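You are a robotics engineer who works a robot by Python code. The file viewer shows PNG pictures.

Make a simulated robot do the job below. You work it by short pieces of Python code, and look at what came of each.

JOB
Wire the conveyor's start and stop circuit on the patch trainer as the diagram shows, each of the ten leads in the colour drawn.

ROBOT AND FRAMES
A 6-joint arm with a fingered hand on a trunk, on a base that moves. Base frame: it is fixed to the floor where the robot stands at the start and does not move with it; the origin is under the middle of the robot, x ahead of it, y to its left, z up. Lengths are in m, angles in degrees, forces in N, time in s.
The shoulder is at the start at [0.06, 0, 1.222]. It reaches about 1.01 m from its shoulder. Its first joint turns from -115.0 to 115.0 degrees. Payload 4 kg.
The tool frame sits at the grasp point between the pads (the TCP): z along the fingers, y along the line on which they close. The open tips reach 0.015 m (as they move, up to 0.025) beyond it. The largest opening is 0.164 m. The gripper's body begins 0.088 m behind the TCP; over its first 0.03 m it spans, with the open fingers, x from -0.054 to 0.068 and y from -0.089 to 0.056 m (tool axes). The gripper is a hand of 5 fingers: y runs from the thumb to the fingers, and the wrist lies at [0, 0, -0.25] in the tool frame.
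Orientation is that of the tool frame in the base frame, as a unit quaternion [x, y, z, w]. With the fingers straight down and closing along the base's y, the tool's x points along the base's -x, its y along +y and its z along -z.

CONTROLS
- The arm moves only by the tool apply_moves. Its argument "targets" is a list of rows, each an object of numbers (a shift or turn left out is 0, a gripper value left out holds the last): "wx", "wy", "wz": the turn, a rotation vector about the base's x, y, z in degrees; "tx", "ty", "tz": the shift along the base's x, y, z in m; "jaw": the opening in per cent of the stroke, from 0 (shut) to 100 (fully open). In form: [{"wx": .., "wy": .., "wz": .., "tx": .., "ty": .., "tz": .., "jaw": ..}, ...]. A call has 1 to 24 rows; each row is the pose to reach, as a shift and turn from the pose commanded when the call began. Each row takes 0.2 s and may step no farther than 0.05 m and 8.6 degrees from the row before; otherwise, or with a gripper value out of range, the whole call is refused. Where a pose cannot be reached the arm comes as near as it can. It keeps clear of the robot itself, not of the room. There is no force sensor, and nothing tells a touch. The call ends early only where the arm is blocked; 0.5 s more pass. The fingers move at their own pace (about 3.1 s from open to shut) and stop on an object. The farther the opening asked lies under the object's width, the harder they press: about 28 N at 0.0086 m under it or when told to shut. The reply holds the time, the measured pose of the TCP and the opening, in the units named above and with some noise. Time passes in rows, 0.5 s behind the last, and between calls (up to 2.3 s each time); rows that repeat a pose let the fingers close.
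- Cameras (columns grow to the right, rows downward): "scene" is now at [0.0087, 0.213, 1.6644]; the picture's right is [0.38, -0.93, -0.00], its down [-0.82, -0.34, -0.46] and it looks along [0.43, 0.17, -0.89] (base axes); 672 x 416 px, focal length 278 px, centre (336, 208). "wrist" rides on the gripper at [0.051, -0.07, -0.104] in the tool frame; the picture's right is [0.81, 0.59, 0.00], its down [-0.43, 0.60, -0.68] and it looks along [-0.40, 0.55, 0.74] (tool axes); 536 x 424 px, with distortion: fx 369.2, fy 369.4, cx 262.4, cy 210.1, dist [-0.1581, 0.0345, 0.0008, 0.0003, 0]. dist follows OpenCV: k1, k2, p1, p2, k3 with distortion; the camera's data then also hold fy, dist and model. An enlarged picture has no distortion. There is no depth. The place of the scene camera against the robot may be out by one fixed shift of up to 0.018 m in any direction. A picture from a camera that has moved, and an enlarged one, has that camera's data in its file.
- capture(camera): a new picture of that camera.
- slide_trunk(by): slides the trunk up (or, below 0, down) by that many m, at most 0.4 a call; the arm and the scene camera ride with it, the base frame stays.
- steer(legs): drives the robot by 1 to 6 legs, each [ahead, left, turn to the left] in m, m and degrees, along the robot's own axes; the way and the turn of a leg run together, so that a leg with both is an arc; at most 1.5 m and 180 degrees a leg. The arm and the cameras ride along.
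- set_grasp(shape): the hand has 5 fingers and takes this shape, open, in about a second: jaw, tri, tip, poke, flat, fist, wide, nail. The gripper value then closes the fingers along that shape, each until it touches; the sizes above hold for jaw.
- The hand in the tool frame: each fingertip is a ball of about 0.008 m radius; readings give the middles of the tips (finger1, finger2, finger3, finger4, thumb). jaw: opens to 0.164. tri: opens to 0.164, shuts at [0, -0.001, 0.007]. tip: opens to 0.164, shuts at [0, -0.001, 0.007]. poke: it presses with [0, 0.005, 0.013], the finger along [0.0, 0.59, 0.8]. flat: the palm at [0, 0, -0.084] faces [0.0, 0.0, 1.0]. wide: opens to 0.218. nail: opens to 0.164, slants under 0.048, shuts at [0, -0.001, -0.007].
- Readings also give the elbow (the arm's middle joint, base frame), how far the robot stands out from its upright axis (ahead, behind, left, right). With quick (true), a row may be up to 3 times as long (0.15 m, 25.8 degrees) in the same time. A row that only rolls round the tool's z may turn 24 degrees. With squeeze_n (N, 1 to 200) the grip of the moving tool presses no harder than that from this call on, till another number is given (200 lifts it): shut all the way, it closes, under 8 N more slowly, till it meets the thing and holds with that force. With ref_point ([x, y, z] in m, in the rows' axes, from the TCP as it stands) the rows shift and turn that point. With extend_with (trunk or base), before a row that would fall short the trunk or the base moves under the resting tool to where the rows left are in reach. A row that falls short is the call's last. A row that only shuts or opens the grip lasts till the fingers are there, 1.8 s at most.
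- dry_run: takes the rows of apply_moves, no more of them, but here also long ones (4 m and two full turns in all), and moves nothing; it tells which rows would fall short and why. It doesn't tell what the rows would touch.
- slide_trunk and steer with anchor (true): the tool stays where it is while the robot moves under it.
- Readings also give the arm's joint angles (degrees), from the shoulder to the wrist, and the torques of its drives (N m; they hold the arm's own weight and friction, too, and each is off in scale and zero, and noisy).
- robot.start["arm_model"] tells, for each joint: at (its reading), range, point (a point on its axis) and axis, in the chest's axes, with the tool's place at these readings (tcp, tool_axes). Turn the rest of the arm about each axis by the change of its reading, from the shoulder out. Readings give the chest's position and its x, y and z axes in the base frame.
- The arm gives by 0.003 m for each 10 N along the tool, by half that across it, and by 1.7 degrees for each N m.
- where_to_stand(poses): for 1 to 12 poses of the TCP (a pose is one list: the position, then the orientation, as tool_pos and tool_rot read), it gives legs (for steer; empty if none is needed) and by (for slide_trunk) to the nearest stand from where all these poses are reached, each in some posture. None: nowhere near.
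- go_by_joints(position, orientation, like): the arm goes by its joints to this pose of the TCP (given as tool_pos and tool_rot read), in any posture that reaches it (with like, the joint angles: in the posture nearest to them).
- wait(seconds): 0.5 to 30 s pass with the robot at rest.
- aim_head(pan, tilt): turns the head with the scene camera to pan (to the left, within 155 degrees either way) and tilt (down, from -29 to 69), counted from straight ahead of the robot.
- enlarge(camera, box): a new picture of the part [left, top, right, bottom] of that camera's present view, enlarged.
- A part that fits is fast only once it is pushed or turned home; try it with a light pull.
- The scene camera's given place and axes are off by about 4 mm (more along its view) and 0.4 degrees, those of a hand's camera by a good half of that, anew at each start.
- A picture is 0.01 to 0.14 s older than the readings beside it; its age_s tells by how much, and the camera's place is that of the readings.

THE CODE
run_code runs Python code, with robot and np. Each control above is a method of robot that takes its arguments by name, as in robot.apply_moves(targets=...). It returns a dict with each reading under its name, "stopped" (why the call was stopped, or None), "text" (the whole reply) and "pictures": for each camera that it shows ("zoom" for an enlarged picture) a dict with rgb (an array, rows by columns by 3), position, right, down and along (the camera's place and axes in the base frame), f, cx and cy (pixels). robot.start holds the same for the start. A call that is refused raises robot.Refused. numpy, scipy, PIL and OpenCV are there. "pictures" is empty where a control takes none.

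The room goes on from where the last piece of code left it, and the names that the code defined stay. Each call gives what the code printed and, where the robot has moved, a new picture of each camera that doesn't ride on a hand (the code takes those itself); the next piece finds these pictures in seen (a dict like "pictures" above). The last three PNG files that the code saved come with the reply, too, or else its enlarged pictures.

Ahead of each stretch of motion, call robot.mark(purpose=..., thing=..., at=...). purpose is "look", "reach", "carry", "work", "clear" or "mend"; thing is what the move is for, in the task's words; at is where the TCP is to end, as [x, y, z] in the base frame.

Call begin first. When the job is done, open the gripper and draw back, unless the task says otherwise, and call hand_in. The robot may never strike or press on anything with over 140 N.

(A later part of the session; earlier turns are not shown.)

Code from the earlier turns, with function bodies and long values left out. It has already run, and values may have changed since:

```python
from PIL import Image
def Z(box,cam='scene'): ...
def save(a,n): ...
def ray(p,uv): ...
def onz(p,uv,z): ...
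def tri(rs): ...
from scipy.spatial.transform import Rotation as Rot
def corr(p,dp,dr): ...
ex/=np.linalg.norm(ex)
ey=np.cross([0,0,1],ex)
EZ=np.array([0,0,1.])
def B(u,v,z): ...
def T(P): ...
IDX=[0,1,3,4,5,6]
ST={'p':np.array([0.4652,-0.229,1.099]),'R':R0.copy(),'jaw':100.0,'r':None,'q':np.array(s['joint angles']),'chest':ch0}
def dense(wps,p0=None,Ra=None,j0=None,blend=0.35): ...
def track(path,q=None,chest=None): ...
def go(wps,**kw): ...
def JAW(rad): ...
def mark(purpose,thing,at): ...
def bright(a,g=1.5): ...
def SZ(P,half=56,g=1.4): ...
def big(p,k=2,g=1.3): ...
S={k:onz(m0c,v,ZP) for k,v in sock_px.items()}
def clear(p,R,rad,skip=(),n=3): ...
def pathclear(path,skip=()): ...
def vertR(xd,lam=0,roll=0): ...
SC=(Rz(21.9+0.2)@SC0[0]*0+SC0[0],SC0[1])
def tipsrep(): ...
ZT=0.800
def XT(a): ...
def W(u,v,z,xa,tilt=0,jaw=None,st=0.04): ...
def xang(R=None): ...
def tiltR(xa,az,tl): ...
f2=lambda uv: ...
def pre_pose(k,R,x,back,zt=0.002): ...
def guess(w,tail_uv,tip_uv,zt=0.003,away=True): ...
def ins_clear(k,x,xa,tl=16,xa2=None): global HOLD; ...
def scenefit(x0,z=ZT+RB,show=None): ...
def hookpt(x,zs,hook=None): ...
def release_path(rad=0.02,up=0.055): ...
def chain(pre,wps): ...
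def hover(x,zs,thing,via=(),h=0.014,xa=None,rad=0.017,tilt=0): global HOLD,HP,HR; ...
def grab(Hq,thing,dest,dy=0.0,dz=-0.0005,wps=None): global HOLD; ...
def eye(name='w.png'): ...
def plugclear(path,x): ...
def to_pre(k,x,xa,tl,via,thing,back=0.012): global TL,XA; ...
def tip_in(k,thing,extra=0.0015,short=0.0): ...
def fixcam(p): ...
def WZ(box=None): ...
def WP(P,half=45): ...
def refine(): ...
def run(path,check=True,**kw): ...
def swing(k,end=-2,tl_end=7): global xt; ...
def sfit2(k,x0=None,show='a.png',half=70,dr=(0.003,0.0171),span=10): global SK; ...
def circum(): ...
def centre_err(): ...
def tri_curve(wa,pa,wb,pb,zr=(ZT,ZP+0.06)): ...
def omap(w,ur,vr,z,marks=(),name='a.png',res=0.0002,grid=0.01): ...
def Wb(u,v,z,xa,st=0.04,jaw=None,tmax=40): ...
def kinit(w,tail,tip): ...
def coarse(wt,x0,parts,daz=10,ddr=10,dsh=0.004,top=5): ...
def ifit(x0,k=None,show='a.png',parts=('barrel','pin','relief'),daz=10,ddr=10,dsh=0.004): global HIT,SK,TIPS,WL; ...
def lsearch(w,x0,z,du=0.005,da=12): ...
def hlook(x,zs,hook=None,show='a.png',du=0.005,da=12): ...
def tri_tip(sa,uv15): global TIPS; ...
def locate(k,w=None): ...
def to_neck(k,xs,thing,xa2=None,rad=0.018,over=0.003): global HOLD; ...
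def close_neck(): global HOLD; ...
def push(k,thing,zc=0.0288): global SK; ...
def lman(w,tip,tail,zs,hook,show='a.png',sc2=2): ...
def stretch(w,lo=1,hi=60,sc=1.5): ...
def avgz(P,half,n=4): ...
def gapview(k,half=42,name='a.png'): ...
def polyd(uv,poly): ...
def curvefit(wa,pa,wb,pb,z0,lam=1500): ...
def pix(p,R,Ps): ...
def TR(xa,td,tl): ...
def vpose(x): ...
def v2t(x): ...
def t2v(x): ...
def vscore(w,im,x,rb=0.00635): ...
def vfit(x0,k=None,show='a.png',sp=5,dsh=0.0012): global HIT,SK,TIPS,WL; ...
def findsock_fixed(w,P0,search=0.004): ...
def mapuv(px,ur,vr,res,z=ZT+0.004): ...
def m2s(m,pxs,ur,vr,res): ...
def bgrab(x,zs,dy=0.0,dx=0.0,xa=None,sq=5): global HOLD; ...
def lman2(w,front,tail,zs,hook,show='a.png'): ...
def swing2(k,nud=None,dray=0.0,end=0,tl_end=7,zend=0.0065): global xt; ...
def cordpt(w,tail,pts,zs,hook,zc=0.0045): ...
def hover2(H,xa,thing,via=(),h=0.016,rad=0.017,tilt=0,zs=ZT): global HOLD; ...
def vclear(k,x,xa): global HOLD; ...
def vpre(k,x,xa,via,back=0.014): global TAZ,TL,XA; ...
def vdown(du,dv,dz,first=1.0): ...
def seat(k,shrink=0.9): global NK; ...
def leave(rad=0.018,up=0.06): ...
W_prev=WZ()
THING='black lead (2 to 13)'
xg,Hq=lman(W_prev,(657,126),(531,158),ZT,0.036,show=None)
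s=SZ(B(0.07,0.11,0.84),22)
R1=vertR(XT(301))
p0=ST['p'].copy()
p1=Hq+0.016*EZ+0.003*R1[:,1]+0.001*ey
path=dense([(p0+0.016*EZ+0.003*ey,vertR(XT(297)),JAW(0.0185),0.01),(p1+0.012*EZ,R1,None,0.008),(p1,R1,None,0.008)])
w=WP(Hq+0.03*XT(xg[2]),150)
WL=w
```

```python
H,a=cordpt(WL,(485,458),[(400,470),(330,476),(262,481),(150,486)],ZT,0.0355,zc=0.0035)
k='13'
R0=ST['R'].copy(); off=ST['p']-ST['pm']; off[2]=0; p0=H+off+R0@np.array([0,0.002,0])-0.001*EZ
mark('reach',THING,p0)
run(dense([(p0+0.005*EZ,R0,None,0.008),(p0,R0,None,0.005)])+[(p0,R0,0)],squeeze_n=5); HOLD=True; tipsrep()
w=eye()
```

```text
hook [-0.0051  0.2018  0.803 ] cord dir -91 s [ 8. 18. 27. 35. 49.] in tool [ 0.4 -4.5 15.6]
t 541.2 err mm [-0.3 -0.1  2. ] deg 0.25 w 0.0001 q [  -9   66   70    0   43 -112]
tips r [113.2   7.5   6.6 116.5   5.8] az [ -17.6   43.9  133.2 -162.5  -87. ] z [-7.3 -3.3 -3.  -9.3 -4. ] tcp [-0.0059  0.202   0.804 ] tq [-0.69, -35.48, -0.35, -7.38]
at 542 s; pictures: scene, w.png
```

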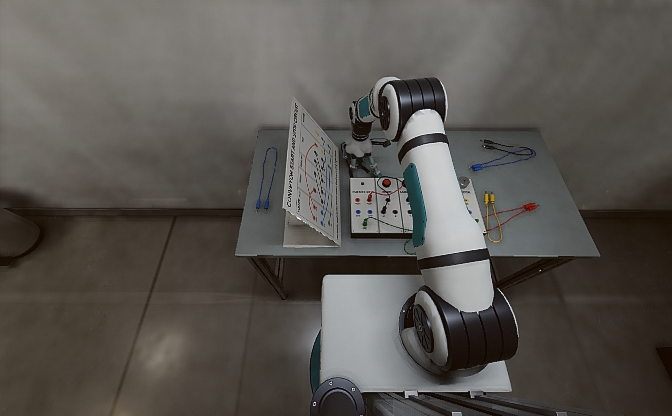

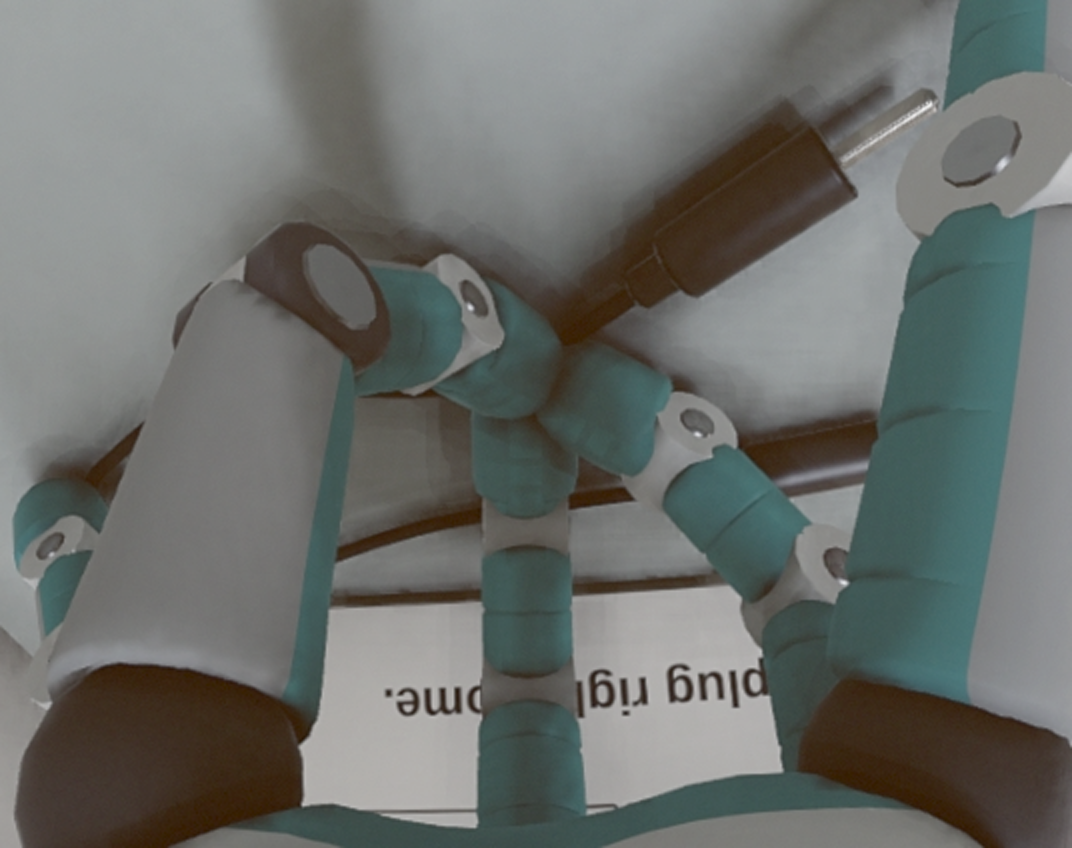

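```python
mark('carry',THING,S[k]+0.045*EZ)
go([(p0+0.016*EZ+0.002*ey,R0,0,0.006)]); tipsrep()
w=eye(); W1=WZ()
```

```text
t 543.0 err mm [ 0.2 -0.2  0.6] deg 0.27 w 0.0001 q [  -9   65   71    0   44 -112]
tips r [106.7   6.1   6.5 100.4   6.6] az [ -18.    36.3  140.6 -161.8  -88.3] z [-1.  -3.2 -2.5  3.2 -3.4] tcp [-0.0054  0.2039  0.8186] tq [-0.94, -38.46, -0.42, -8.75]
at 543 s; pictures: scene, w.png
```

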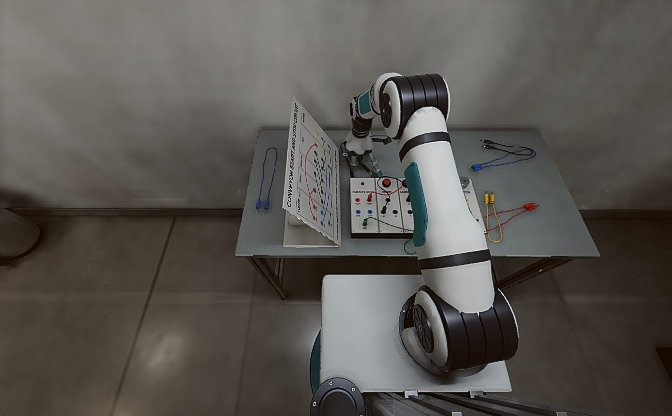

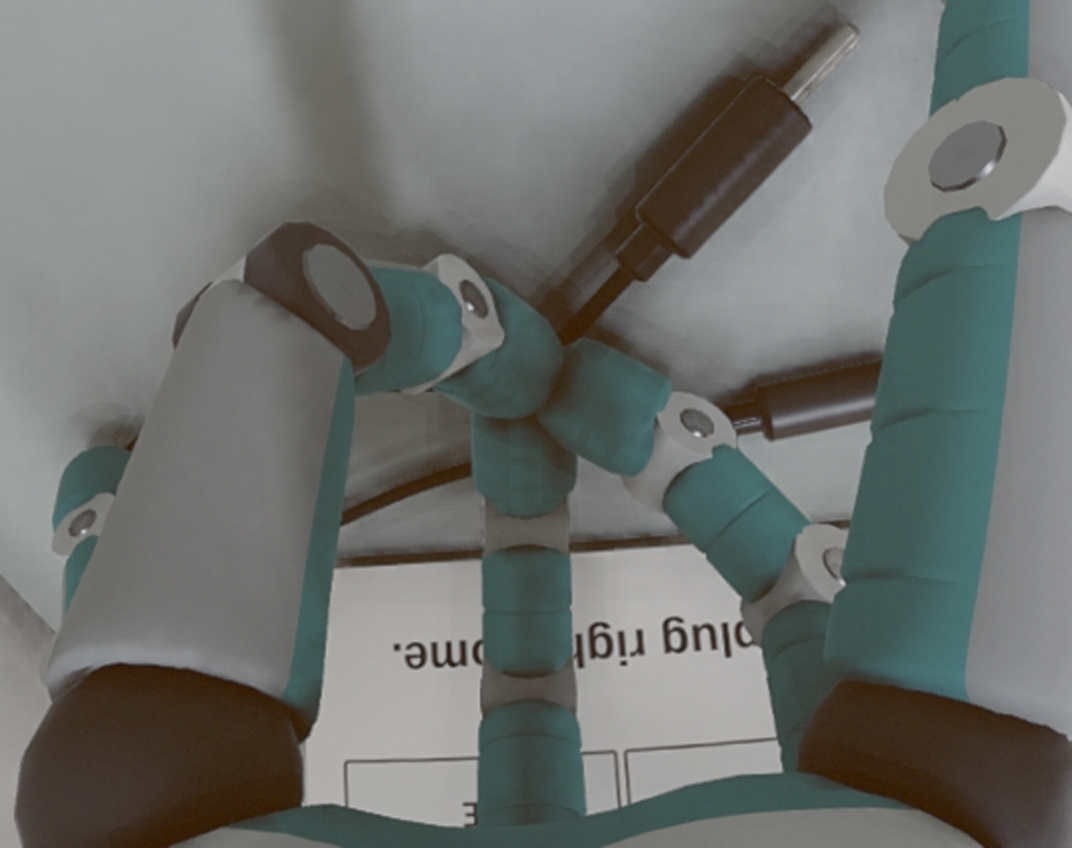

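```python
R0=ST['R'].copy(); p0=ST['p'].copy()
path=dense([(p0+0.035*EZ+0.008*ey,R0,0,0.014),W(0.04,0.255,0.90,322,0,0,0.028),W(0.14,0.285,0.985,338,3,0,0.03),W(0.245,0.295,1.055,340,10,0,0.03)]); print(len(path),pathclear(path),track(path)[1:])
run(path); w=eye(); s=corr(Z([330,90,480,200]),*SC); save(big(s,1.5,1.5),'s.png')
```

```text
15 [((0.0158, 'bench', 'tip54'), 0), ((0.0279, 'wall', 'tip198'), 14)] (np.float64(8.315948378182114), np.float64(0.7186301381892406))
Traceback (most recent call last):
  File "code280", line 3, in <module>
    run(path); w=eye(); s=corr(Z([330,90,480,200]),*SC); save(big(s,1.5,1.5),'s.png')
    ~~~^^^^^^
  File "code145", line 21, in run
    if qs is None or mg<1 or mx>40: raise RuntimeError('path bad %s %s'%(mx,mg))
                                    ^^^^^^^^^^^^^^^^^^^^^^^^^^^^^^^^^^^^^^^^^^^^
RuntimeError: path bad 8.315948378182114 0.7186301381892406
at 543 s; pictures: none, as the robot has not moved
```

```python
path=dense([(p0+0.035*EZ+0.008*ey,R0,0,0.014),W(0.04,0.255,0.90,320,0,0,0.028),W(0.14,0.283,0.985,332,4,0,0.03),W(0.245,0.29,1.055,331,11,0,0.03)]); qs,mx,mg=track(path); print(len(path),pathclear(path),mx,mg,np.round(qs[-1][IDX]))
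run(path); w=eye(); s=corr(Z([330,90,480,200]),*SC); save(big(s,1.5,1.5),'s.png')
```

```text
15 [((0.0158, 'bench', 'tip54'), 0), ((0.0223, 'wall', 'tip198'), 14)] 7.627779706557519 9.645370364870075 [  12.   51.   60.    0.   58. -162.]
t 546.9 err mm [-2.6 -0.7 -2.6] deg 0.27 w 0.0001 q [  11   51   61    0   58 -162]
at 548 s; pictures: scene, w.png, s.png
```

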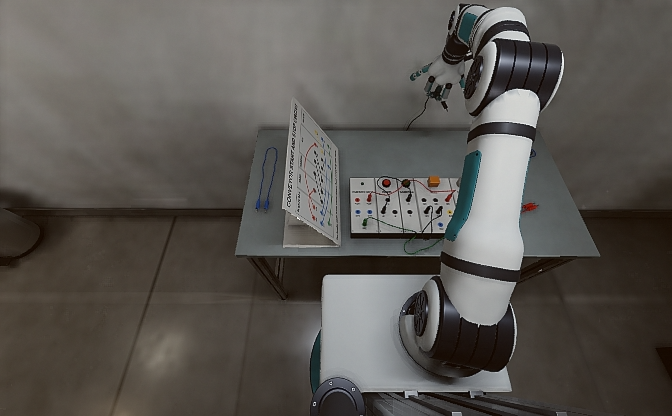

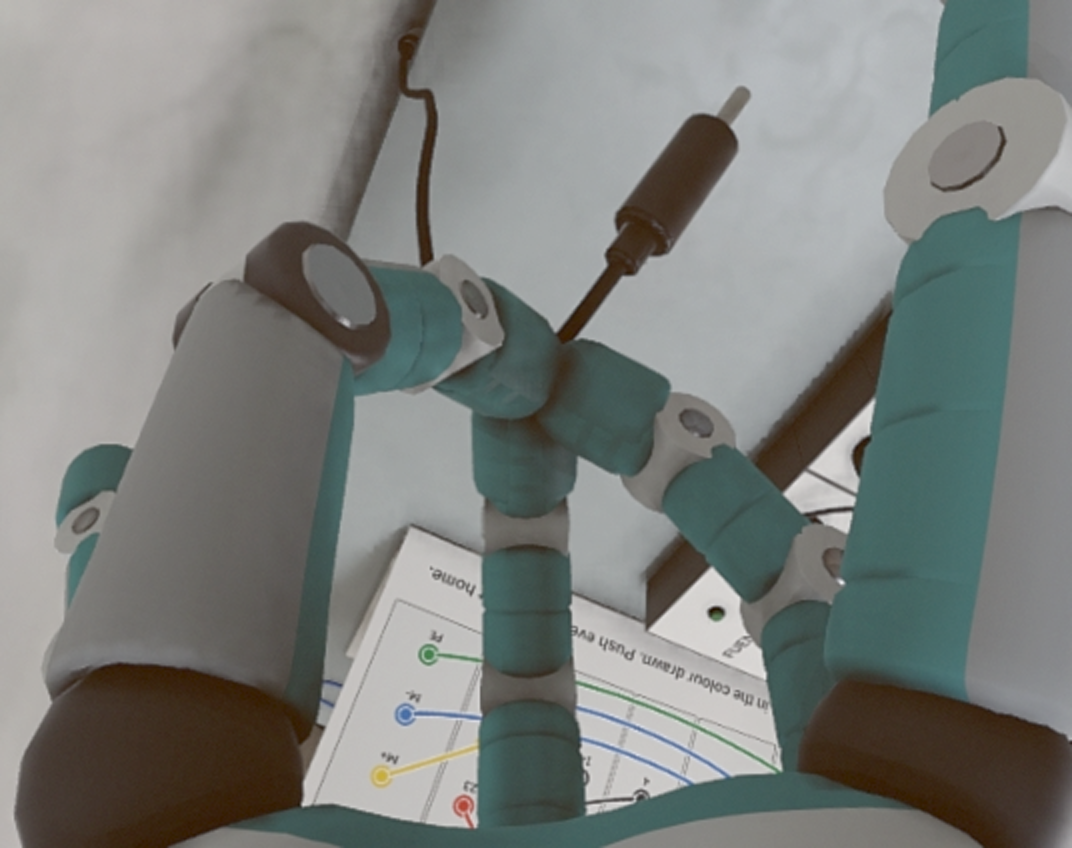

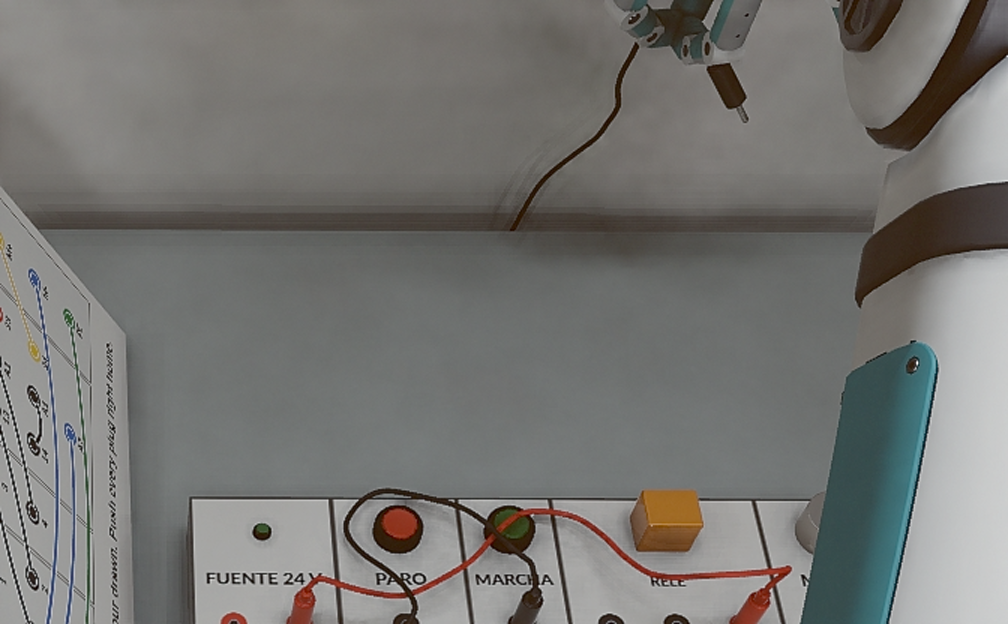

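```python
import inspect
print(ST.keys() if hasattr(ST,'keys') else ST)
print({k:ST[k] for k in ST if k not in ('text','pictures')})
r=robot.capture(camera='scene'); sp=r['pictures']['scene']
Image.fromarray(sp['rgb']).resize((1344,832),Image.LANCZOS).save('s.png')
w=eye()
z=SZ(B(0.21,0.33,0.88),half=70)
print(type(z), z.keys() if hasattr(z,'keys') else None)
```

```text
dict_keys(['p', 'R', 'jaw', 'r', 'q', 'chest', 'pm', 'Rm', 'tips', 'refined'])
{'p': array([0.9113, 0.3513, 1.055 ]), 'R': array([[-0.1237, -0.9744,  0.1878],
       [-0.9906,  0.1324,  0.034 ],
       [-0.058 , -0.1818, -0.9816]]), 'jaw': 0.0, 'r': {'stopped': None, 'text': "clock: 546.9\ntool_pos: [0.9087, 0.3544, 1.0529]\ntool_rot: [-0.656, 0.749, -0.049, 0.081]\ngripper_width: 0.0001\nshape: nail\nfingertips: [[0.1015, -0.0329, -0.001], [0.0049, 0.0036, -0.0032], [-0.005, 0.0041, -0.0025], [-0.0954, -0.0313, 0.0032], [0.0002, -0.0066, -0.0034]]\njoint angles: [11.2, 50.8, 0.0, 60.6, -0.1, 57.7, -161.8]\njoint torques: [-0.78, -39.67, -0.49, -11.07, -0.17, -0.53, 0.05]\nelbow: [0.4783, 0.2731, 1.41]\njoints allow a turn about the tool's z of: [330.0, -10.0]\ntrunk travel left (down, up): [-0.747, 0.243]\nrobot x, y, heading: [0.1278, 0.1962, 22.0]\nstands out: [0.87, 0.348, 0.308, 0.308]\nchest position: [0.1304, 0.1967, 1.2194]\nchest axes: [[0.9283, 0.3719, -0.0023], [-0.3719, 0.9283, -0.0003], [0.002, 0.0012, 1.0]]\nhead pan, tilt: [0.0, 60.1]", 'clock': 546.9, 'tool_pos': [0.9087, 0.3544, 1.0529], 'tool_rot': [-0.656, 0.749, -0.049, 0.081], 'gripper_width': 0.0001, 'shape': 'nail', 'fingertips': [[0.1015, -0.0329, -0.001], [0.0049, 0.0036, -0.0032], [-0.005, 0.0041, -0.0025], [-0.0954, -0.0313, 0.0032], [0.0002, -0.0066, -0.0034]], 'joint angles': [11.2, 50.8, 0.0, 60.6, -0.1, 57.7, -161.8], 'joint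 torques': [-0.78, -39.67, -0.49, -11.07, -0.17, -0.53, 0.05], 'elbow': [0.4783, 0.2731, 1.41], "joints allow a turn about the tool's z of": [330.0, -10.0], 'trunk travel left (down, up)': [-0.747, 0.243], 'robot x, y, heading': [0.1278, 0.1962, 22.0], 'stands out': [0.87, 0.348, 0.308, 0.308], 'chest position': [0.1304, 0.1967, 1.2194], 'chest axes': [[0.9283, 0.3719, -0.0023], [-0.3719, 0.9283, -0.0003], [0.002, 0.0012, 1.0]], 'head pan, tilt': [0.0, 60.1], 'pictures': {}}, 'q': array([  11.2,   50.8,    0. ,   60.6,   -0.1,   57.7, -161.8]), 'chest': (array([0.1304, 0.1967, 1.2194]), array([[ 0.9283, -0.3719,  0.002 ],
       [ 0.3719,  0.9283,  0.0012],
       [-0.0023, -0.0003,  1.    ]])), 'pm': array([0.9097, 0.3534, 1.0524]), 'Rm': array([[-0.1269, -0.9745,  0.1853],
       [-0.9904,  0.1349,  0.031 ],
       [-0.0552, -0.1796, -0.9822]]), 'tips': array([[ 0.1015, -0.0329, -0.001 ],
       [ 0.0049,  0.0036, -0.0032],
       [-0.005 ,  0.0041, -0.0025],
       [-0.0954, -0.0313,  0.0032],
       [ 0.0002, -0.0066, -0.0034]]), 'refined': {'stopped': None, 'text': "clock: 546.9\ntool_pos: [0.9087, 0.3544, 1.0529]\ntool_rot: [-0.656, 0.749, -0.049, 0.081]\ngripper_width: 0.0001\nshape: nail\nfingertips: [[0.1015, -0.0329, -0.001], [0.0049, 0.0036, -0.0032], [-0.005, 0.0041, -0.0025], [-0.0954, -0.0313, 0.0032], [0.0002, -0.0066, -0.0034]]\njoint angles: [11.2, 50.8, 0.0, 60.6, -0.1, 57.7, -161.8]\njoint torques: [-0.78, -39.67, -0.49, -11.07, -0.17, -0.53, 0.05]\nelbow: [0.4783, 0.2731, 1.41]\njoints allow a turn about the tool's z of: [330.0, -10.0]\ntrunk travel left (down, up): [-0.747, 0.243]\nrobot x, y, heading: [0.1278, 0.1962, 22.0]\nstands out: [0.87, 0.348, 0.308, 0.308]\nchest position: [0.1304, 0.1967, 1.2194]\nchest axes: [[0.9283, 0.3719, -0.0023], [-0.3719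, 0.9283, -0.0003], [0.002, 0.0012, 1.0]]\nhead pan, tilt: [0.0, 60.1]", 'clock': 546.9, 'tool_pos': [0.9087, 0.3544, 1.0529], 'tool_rot': [-0.656, 0.749, -0.049, 0.081], 'gripper_width': 0.0001, 'shape': 'nail', 'fingertips': [[0.1015, -0.0329, -0.001], [0.0049, 0.0036, -0.0032], [-0.005, 0.0041, -0.0025], [-0.0954, -0.0313, 0.0032], [0.0002, -0.0066, -0.0034]], 'joint angles': [11.2, 50.8, 0.0, 60.6, -0.1, 57.7, -161.8], 'joint torques': [-0.78, -39.67, -0.49, -11.07, -0.17, -0.53, 0.05], 'elbow': [0.4783, 0.2731, 1.41], "joints allow a turn about the tool's z of": [330.0, -10.0], 'trunk travel left (down, up)': [-0.747, 0.243], 'robot x, y, heading': [0.1278, 0.1962, 22.0], 'stands out': [0.87, 0.348, 0.308, 0.308], 'chest position': [0.1304, 0.1967, 1.2194], 'chest axes': [[0.9283, 0.3719, -0.0023], [-0.3719, 0.9283, -0.0003], [0.002, 0.0012, 1.0]], 'head pan, tilt': [0.0, 60.1], 'pictures': {}}}
<class 'dict'> dict_keys(['position', 'right', 'down', 'along', 'f', 'cx', 'cy', 'age_s', 'rgb'])
at 548 s; pictures: s.png, w.png
```

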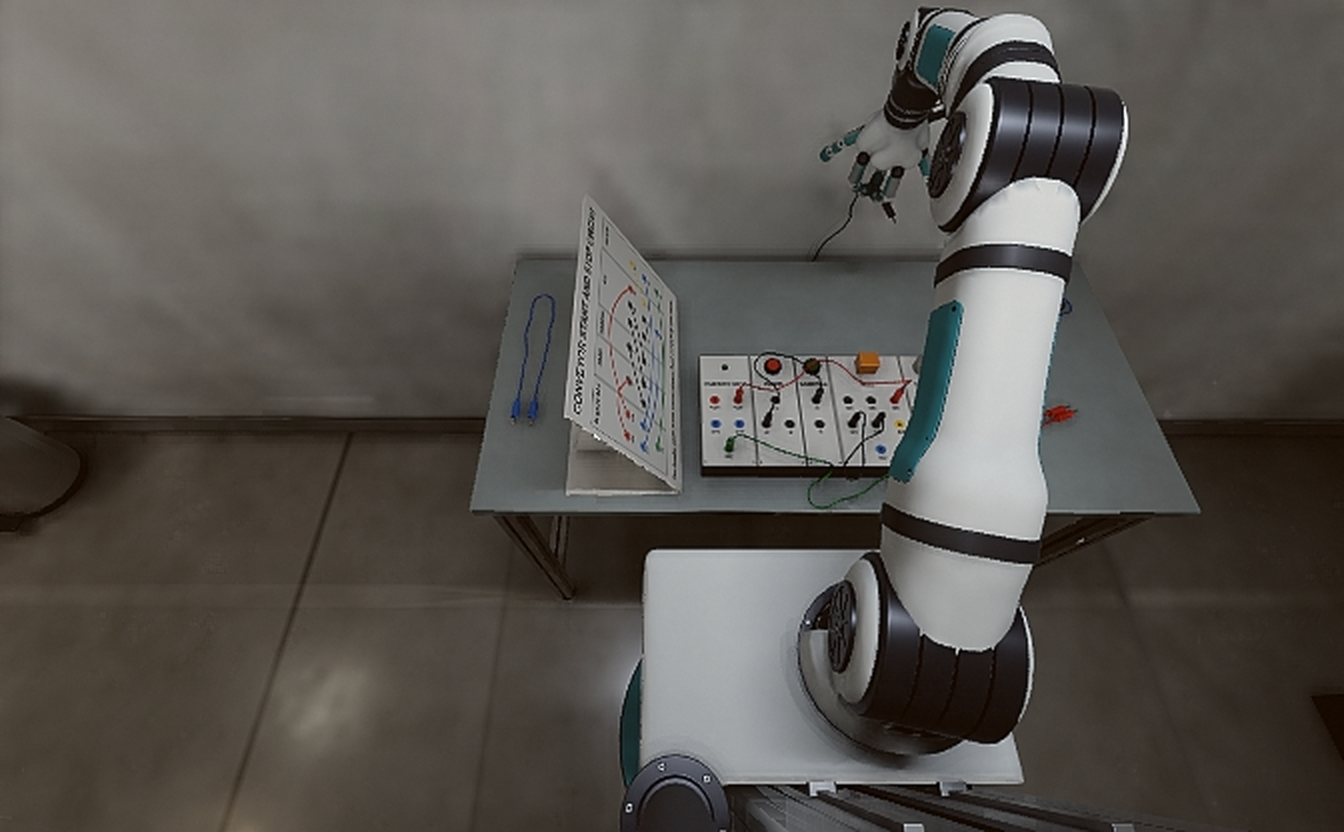

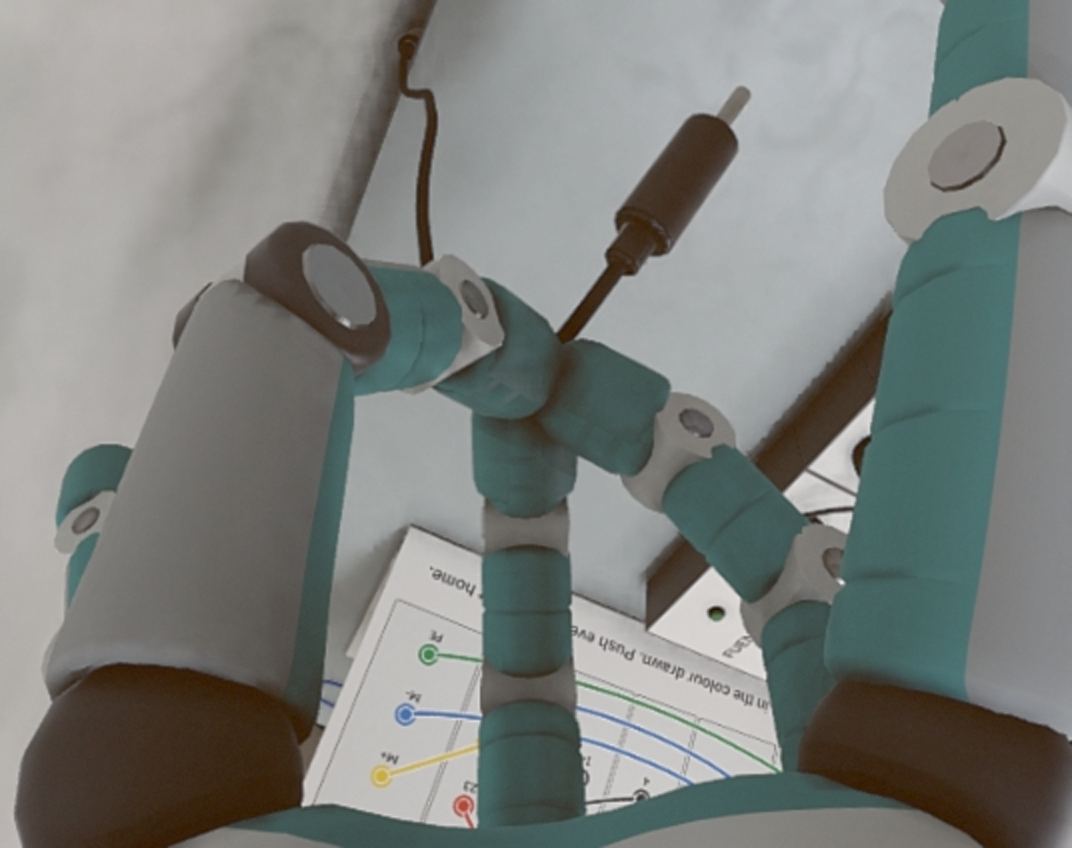

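```python
r=robot.enlarge(camera='wrist',box=[165,0,245,64]); zw=r['pictures']['zoom']
im=zw['rgb'].astype(float); im=np.clip((im/255)**0.7*300,0,255).astype(np.uint8)
Image.fromarray(im).save('a.png')
r=robot.enlarge(camera='scene',box=[380,80,470,150]); zs_=r['pictures']['zoom']
im=zs_['rgb'].astype(float); im=np.clip((im/255)**0.7*300,0,255).astype(np.uint8)
Image.fromarray(im).save('b.png')
print(onz(w,f2((407,45)),0.8), T(onz(w,f2((407,45)),0.8)))
print(T(ST['p']), xang(ST['R']) if callable(xang) else None)
print(Wb(0.22,0.30,1.15,331))
```

```text
[-0.2021  0.0414  0.8   ] [ 0.1237 -0.8594  0.8   ]
[0.245 0.29  1.055] -28.694749889618578
(array([0.9114, 0.3782, 1.15  ]), array([[-0.122 , -0.9715,  0.2031],
       [-0.99  ,  0.1336,  0.0446],
       [-0.0705, -0.1956, -0.9781]]), None, 0.04)
at 548 s; pictures: a.png, b.png
```

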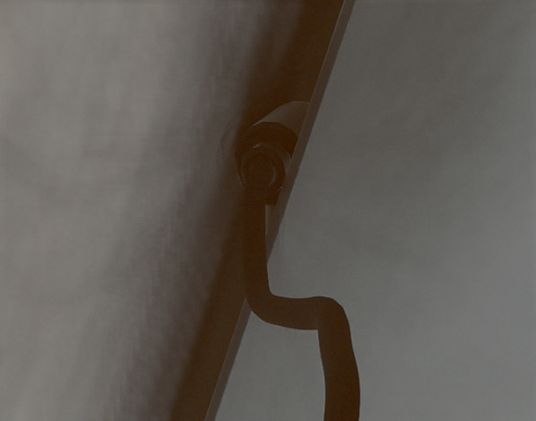

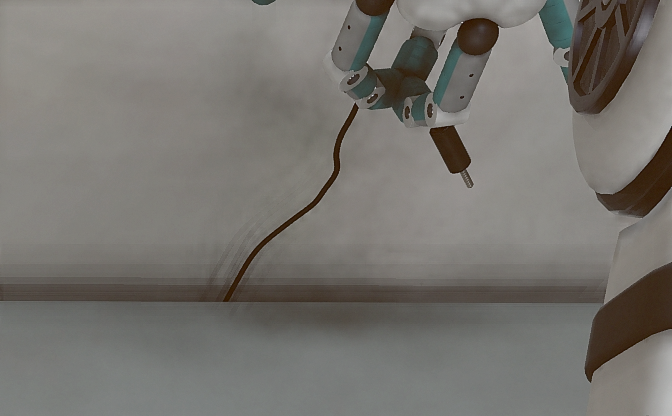

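```python
print(f2((407,45)), w.keys(), w['position'], w['along'], w['f'], w['cx'], w['cy'], w.get('dist'))
print(ray(w,f2((407,45))))
import dis
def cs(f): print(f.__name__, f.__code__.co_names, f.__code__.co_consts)
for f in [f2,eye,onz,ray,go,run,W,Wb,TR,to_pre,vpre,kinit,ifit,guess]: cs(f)
```

```text
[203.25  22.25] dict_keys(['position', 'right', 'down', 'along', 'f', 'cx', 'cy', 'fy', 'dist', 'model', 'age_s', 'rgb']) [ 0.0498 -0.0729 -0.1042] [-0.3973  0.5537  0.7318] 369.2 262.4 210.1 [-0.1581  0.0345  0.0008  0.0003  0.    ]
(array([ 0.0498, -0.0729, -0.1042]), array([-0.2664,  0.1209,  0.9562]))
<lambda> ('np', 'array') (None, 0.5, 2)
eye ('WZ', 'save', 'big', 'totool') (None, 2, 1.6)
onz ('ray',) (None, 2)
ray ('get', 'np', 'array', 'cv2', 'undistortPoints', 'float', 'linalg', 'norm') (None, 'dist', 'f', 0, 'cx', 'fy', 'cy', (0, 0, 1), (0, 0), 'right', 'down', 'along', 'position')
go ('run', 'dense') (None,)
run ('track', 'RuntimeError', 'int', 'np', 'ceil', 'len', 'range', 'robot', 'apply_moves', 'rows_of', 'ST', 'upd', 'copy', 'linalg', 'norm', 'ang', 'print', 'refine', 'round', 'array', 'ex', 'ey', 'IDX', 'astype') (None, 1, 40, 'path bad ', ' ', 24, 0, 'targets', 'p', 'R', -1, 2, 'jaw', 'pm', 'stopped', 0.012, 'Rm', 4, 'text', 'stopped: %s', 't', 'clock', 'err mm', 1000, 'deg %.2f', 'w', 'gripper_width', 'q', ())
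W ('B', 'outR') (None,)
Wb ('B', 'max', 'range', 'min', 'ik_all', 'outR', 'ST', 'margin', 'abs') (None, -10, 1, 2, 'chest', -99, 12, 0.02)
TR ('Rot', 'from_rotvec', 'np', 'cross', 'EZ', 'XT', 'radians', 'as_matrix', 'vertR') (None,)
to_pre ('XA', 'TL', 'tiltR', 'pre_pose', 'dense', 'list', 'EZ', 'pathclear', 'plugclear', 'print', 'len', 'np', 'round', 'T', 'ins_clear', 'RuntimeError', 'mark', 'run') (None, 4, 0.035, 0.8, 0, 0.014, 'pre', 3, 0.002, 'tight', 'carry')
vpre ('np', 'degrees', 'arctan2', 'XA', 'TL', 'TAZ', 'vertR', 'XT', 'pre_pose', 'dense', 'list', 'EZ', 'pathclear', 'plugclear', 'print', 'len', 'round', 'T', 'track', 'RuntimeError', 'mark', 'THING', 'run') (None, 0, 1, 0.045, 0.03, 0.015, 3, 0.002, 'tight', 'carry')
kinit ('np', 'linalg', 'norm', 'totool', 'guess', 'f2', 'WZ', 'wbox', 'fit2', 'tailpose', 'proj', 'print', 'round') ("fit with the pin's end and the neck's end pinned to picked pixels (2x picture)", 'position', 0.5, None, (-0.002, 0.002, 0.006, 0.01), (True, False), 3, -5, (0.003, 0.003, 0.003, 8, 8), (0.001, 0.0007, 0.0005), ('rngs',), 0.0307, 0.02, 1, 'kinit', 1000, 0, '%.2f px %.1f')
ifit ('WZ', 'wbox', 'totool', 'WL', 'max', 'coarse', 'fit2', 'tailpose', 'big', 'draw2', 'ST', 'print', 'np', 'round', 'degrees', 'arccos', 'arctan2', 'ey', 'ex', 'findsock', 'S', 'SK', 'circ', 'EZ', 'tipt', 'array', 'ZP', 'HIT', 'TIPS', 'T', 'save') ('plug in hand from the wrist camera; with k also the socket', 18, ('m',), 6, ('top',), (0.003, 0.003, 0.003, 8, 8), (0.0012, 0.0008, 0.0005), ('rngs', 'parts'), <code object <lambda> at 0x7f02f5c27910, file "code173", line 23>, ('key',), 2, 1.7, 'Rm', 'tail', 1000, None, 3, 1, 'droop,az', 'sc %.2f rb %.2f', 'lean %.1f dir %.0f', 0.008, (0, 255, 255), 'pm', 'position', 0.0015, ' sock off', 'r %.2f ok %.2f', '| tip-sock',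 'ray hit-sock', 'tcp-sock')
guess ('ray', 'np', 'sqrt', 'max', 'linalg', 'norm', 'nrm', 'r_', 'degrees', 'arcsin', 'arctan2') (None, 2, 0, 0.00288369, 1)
at 548 s; pictures: none, as the robot has not moved
```

```python
wps=[Wb(0.232,0.292,1.095,331,st=0.015),Wb(0.228,0.29,1.135,331,st=0.015),Wb(0.228,0.235,1.14,326,st=0.02)]
path=dense(wps)
print(len(path), track(path)[1:], pathclear(path))
mark('mend',THING,wps[-1][0])
run(path)
w=eye()
r=robot.enlarge(camera='scene',box=[360,60,500,190]); zs_=r['pictures']['zoom']
im=zs_['rgb'].astype(float); im=np.clip((im/255)**0.7*300,0,255).astype(np.uint8)
Image.fromarray(im).save('b.png')
```

```text
9 (np.float64(4.130427984409209), np.float64(10.114455501876591)) [((0.0205, 'wall', 'tip198'), 2), ((0.0208, 'wall', 'tip198'), 3)]
t 549.9 err mm [-1.6  0.1  0.6] deg 0.36 w 0.0001 q [  11   39   67    0   68 -156]
at 552 s; pictures: scene, w.png, b.png
```

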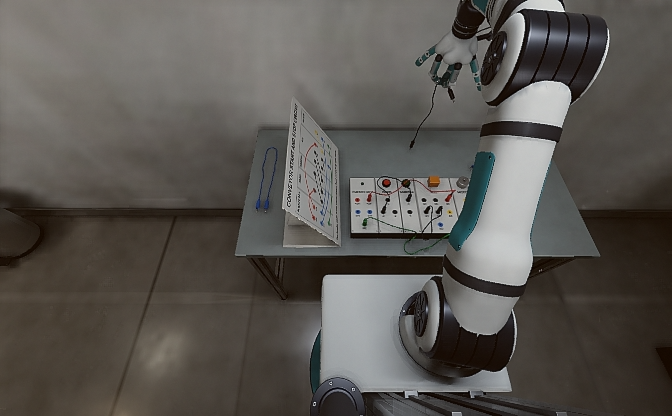

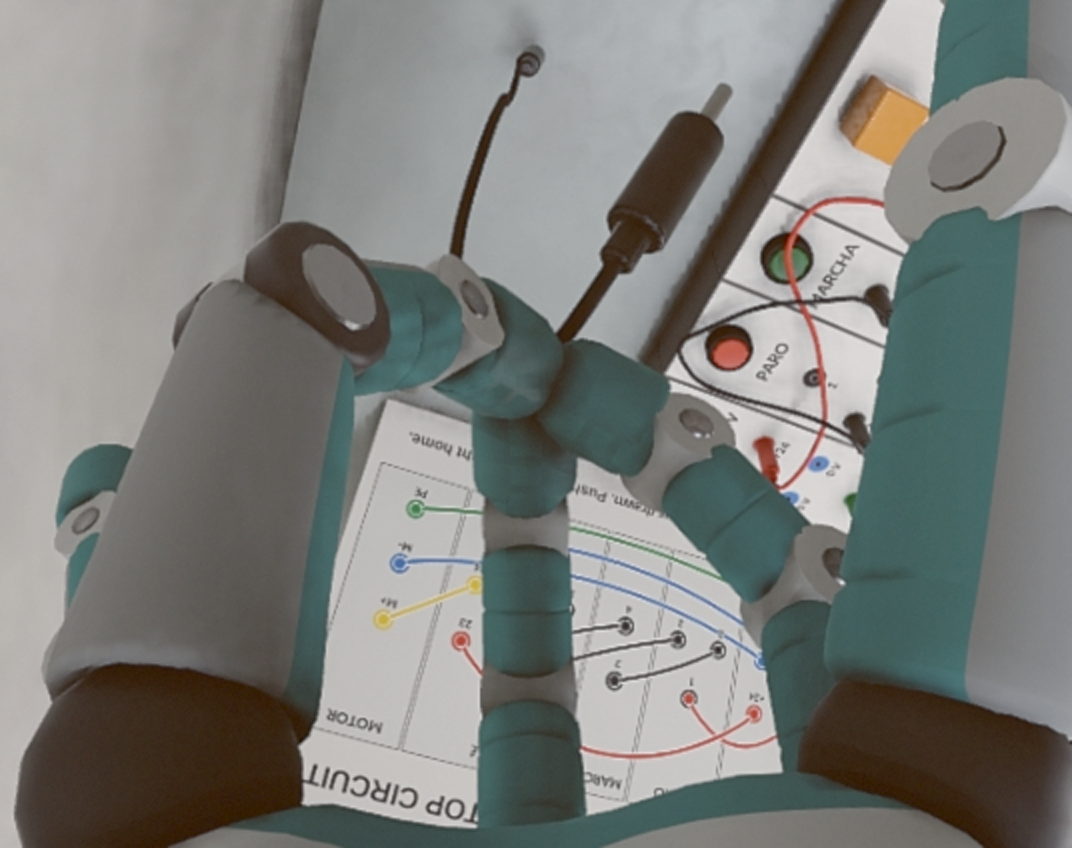

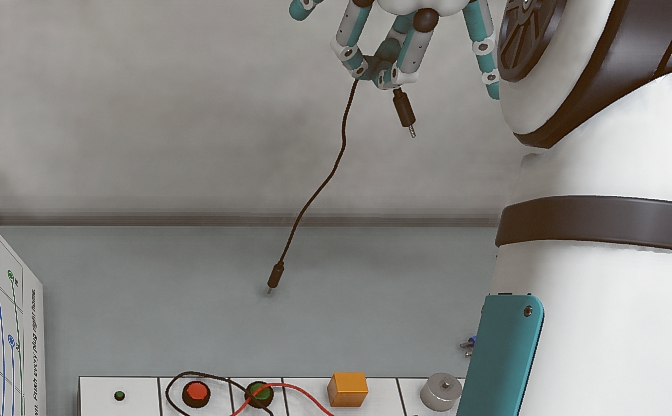

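```python
def tobase(p):
    q=dict(p); R=ST['Rm']; q['position']=ST['pm']+R@p['position']
    for kk in ('right','down','along'): q[kk]=R@p[kk]
    return q
zc=fixcam(zs_) if False else zs_
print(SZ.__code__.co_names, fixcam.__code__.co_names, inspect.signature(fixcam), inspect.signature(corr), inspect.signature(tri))
zc=SZ(B(0.17,0.26,0.83),half=30)
big(zc,1.5) if False else None
Image.fromarray(zc['rgb']).save('b.png')
x0=kinit(w,(621,262),(726,88)); xt=ifit(x0,None,daz=4,ddr=4,dsh=0.002)
for xa in (270,280,290,300,310,320):
    print(xa, ins_clear('13',xt,xa,15))
```

```text
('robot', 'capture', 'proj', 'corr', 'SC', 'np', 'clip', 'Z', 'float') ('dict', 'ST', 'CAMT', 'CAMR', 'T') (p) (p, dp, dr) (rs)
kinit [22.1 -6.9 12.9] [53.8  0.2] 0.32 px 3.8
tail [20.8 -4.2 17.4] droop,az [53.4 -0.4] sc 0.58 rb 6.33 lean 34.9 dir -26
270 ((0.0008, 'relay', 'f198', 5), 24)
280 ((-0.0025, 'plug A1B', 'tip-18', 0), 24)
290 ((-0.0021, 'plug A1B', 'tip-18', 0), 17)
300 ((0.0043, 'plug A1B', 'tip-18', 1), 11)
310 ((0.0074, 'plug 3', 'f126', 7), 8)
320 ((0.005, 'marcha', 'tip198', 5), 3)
at 564 s; pictures: b.png, a.png
```

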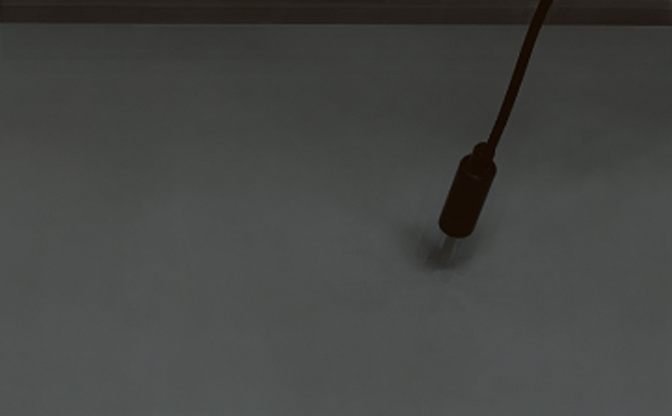

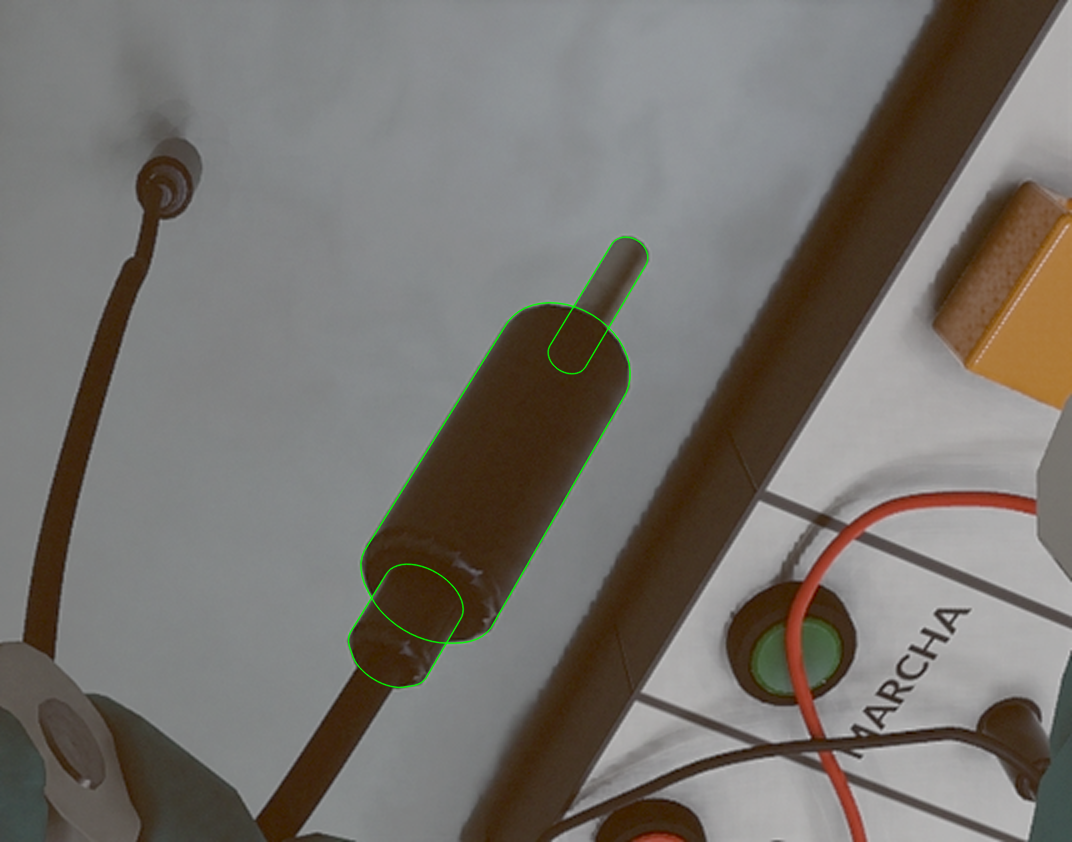

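```python
print(T(onz(zc,(443,265),0.8)))
k='13'; TAZ=xt[4]
via=[Wb(0.226,0.225,1.075,322,st=0.025),W(0.21,0.15,1.0,314,0,None,0.03)]
to_pre(k,xt,308,15,via,THING)
xt=ifit(xt,k)
zc=SZ(B(0.2,0.13,0.85),half=75); Image.fromarray(bright(zc['rgb']) if False else np.clip((zc['rgb']/255.)**0.7*300,0,255).astype(np.uint8)).save('b.png')
```

```text
[0.2148 0.2603 0.8   ]
13 pre [0.198 0.032 0.928] [((0.0206, 'plug A1B', 'tip-18'), 12), ((0.031, 'plug A1B', 'tip-18'), 11)] [(0.0107, 'box', 12), (0.0246, 'box', 11)] ((0.0075, 'plug 3', 'f126', 7), 10)
Traceback (most recent call last):
  File "code288", line 4, in <module>
    to_pre(k,xt,308,15,via,THING)
    ~~~~~~^^^^^^^^^^^^^^^^^^^^^^^
  File "code141", line 14, in to_pre
    mark('carry',thing,P1); run(path)
                            ~~~^^^^^^
  File "code145", line 21, in run
    if qs is None or mg<1 or mx>40: raise RuntimeError('path bad %s %s'%(mx,mg))
                                    ^^^^^^^^^^^^^^^^^^^^^^^^^^^^^^^^^^^^^^^^^^^^
RuntimeError: path bad 8.264790335617391 -3.841904240901499
at 564 s; pictures: none, as the robot has not moved
```

```python
R1=tiltR(308,15); Pq=pre_pose(k,xt,R1,0.012) if False else None
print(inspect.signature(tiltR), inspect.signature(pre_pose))
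for via in ([Wb(0.226,0.225,1.075,322,st=0.025),Wb(0.21,0.15,1.0,314,st=0.03)],):
    pth=dense(via+[(B(0.198,0.032,0.96),tiltR(308,15),None,0.03),(B(0.198,0.032,0.928),tiltR(308,15),None,0.014)])
    qs,mx,mg=track(pth); print(np.round(np.array(qs)[:,IDX] if np.array(qs).shape[1]==7 else qs,0),mx,mg)
```

```text
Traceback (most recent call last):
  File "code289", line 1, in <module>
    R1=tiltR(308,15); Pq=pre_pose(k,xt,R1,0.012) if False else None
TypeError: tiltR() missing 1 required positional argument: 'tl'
at 564 s; pictures: none, as the robot has not moved
```

```python
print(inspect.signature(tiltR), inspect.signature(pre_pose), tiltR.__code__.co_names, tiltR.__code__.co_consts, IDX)
R1=tiltR(308,TAZ,15)
print(np.round(R1,3))
for via in ([Wb(0.226,0.225,1.075,322,st=0.025),Wb(0.21,0.15,1.0,314,st=0.03)],):
    pth=dense(via+[(B(0.198,0.032,0.96),R1,None,0.03),(B(0.198,0.032,0.928),R1,None,0.014)])
    qs,mx,mg=track(pth); print(np.round(np.array(qs),0),mx,mg)
```

```text
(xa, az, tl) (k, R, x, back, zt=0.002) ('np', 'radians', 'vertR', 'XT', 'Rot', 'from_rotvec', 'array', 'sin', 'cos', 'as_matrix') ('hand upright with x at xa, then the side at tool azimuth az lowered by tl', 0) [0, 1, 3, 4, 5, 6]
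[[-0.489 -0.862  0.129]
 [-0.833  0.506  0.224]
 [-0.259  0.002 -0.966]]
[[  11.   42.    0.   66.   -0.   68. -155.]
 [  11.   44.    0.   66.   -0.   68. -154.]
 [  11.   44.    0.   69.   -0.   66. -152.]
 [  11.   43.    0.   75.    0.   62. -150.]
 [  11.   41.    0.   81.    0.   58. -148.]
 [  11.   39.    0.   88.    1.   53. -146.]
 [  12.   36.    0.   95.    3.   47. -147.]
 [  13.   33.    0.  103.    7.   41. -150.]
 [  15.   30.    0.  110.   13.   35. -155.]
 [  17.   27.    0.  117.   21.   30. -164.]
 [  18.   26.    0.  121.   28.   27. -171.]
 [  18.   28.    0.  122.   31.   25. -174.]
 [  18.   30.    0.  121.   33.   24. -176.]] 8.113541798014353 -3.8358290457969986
at 564 s; pictures: none, as the robot has not moved
```

```python
for xa in (300,304,308,312):
    for tl in (7,9,11):
        print(xa,tl,ins_clear('13',xt,xa,tl))
```

```text
300 7 ((0.0066, 'plug A1B', 'tip-18', 3), 26)
300 9 ((0.0066, 'plug A1B', 'tip-18', 2), 23)
300 11 ((0.006, 'plug A1B', 'tip-18', 2), 17)
304 7 ((0.008, 'plug 3', 'f126', 7), 21)
304 9 ((0.008, 'plug 3', 'f126', 7), 19)
304 11 ((0.008, 'plug 3', 'f126', 7), 13)
308 7 ((0.0075, 'plug 3', 'f126', 7), 16)
308 9 ((0.0075, 'plug 3', 'f126', 7), 14)
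308 11 ((0.0075, 'plug 3', 'f126', 7), 8)
312 7 ((0.0073, 'plug 14', 'f54', 7), 12)
312 9 ((0.0073, 'plug 14', 'f54', 7), 10)
312 11 ((0.0073, 'plug 14', 'f54', 7), 7)
at 564 s; pictures: none, as the robot has not moved
```

```python
via=[Wb(0.226,0.225,1.075,322,st=0.025),Wb(0.21,0.15,1.0,312,st=0.03)]
to_pre(k,xt,305,9,via,THING)
xt=ifit(xt,k)
def gam(im,g=0.7,s=300): return np.clip((im/255.)**g*s,0,255).astype(np.uint8)
zc=SZ(B(0.2,0.13,0.85),half=75); Image.fromarray(gam(zc['rgb'])).save('b.png')
```

```text
13 pre [0.195 0.04  0.924] [((0.0235, 'plug A1B', 'tip-18'), 12), ((0.0343, 'plug A1B', 'tip-18'), 11)] [(0.0109, 'box', 12), (0.0245, 'box', 11)] ((0.0078, 'plug 3', 'f126', 7), 18)
t 567.3 err mm [-0.4 -1.5  1.1] deg 0.46 w 0.0001 q [  15   31  118   15   26 -153]
tail [20.6 -5.3 17.7] droop,az [51.9 -8.3] sc 0.54 rb 6.32 lean 29.7 dir -45
 sock off [-1.1  1.2] r 8.13 ok 0.56 | tip-sock [10.4  0.7 14.8] ray hit-sock [ 5.2 -0.8] tcp-sock [-22.2  30.4  80.6]
at 568 s; pictures: scene, a.png, b.png
```

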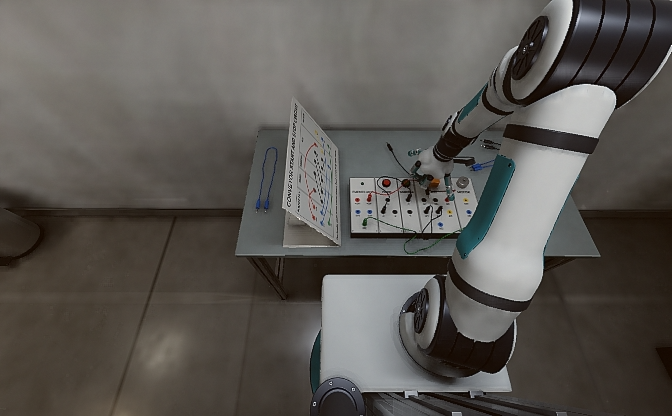

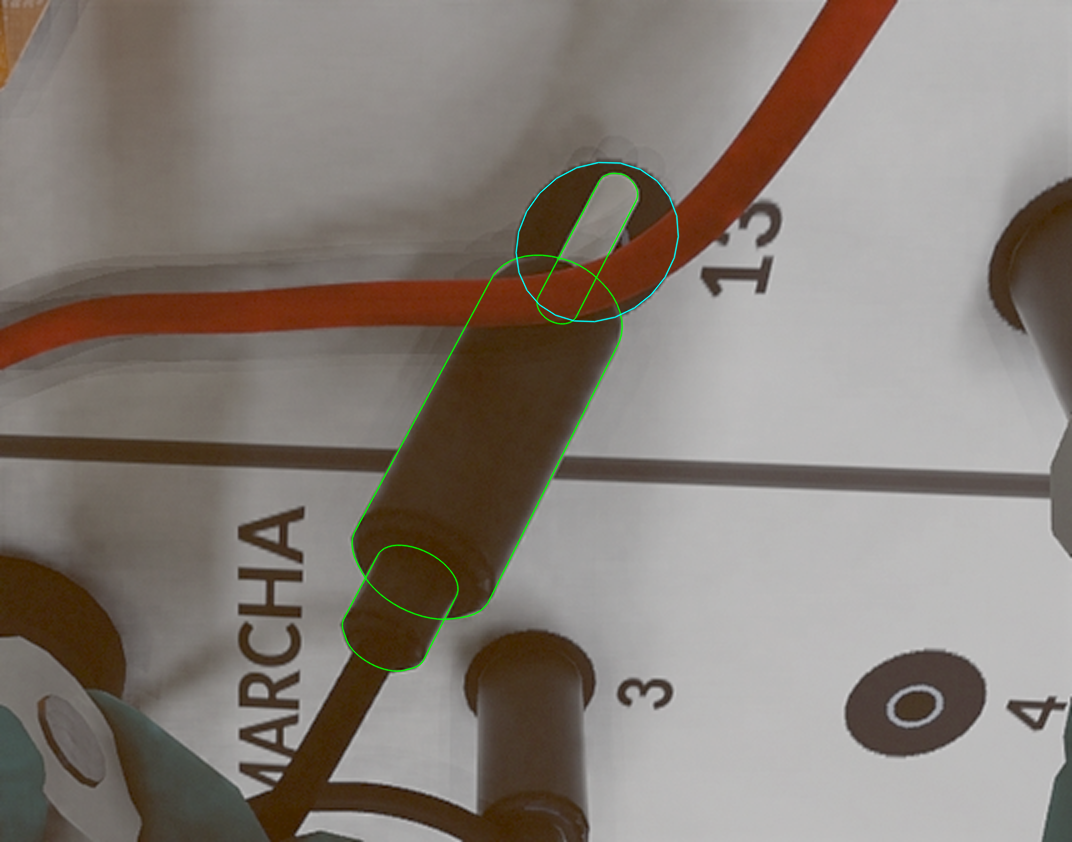

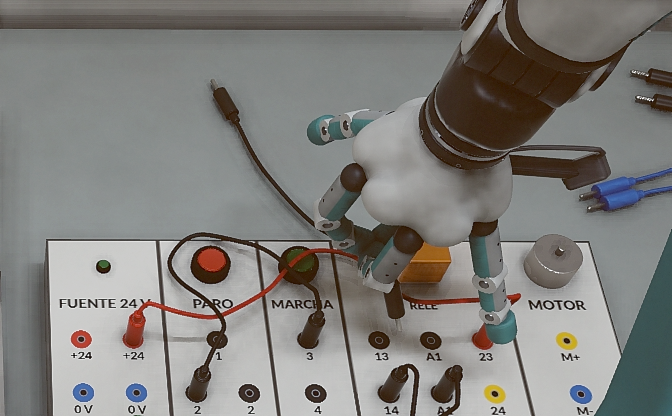

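```python
tip_in(k,THING)
xt=ifit(xt,k,daz=4,ddr=6,dsh=0.002)
zc=SZ(S[k]+np.array([0,0,0.015]),half=18); Image.fromarray(gam(zc['rgb'])).save('b.png')
```

```text
move [-11.   -0.8 -14.6]
t 568.8 err mm [-0.7 -1.2  0.5] deg 0.45 w 0.0001 q [  13   33  118   16   24 -152]
tail [20.  -4.8 19.5] droop,az [ 50.8 -11.6] sc 0.45 rb 6.38 lean 30.8 dir -41
 sock off [-0.9  1.1] r 8.15 ok 0.68 | tip-sock [-0.   1.4 -1.6] ray hit-sock [1.2 1.7] tcp-sock [-33.7  30.   65.3]
at 569 s; pictures: scene, a.png, b.png
```

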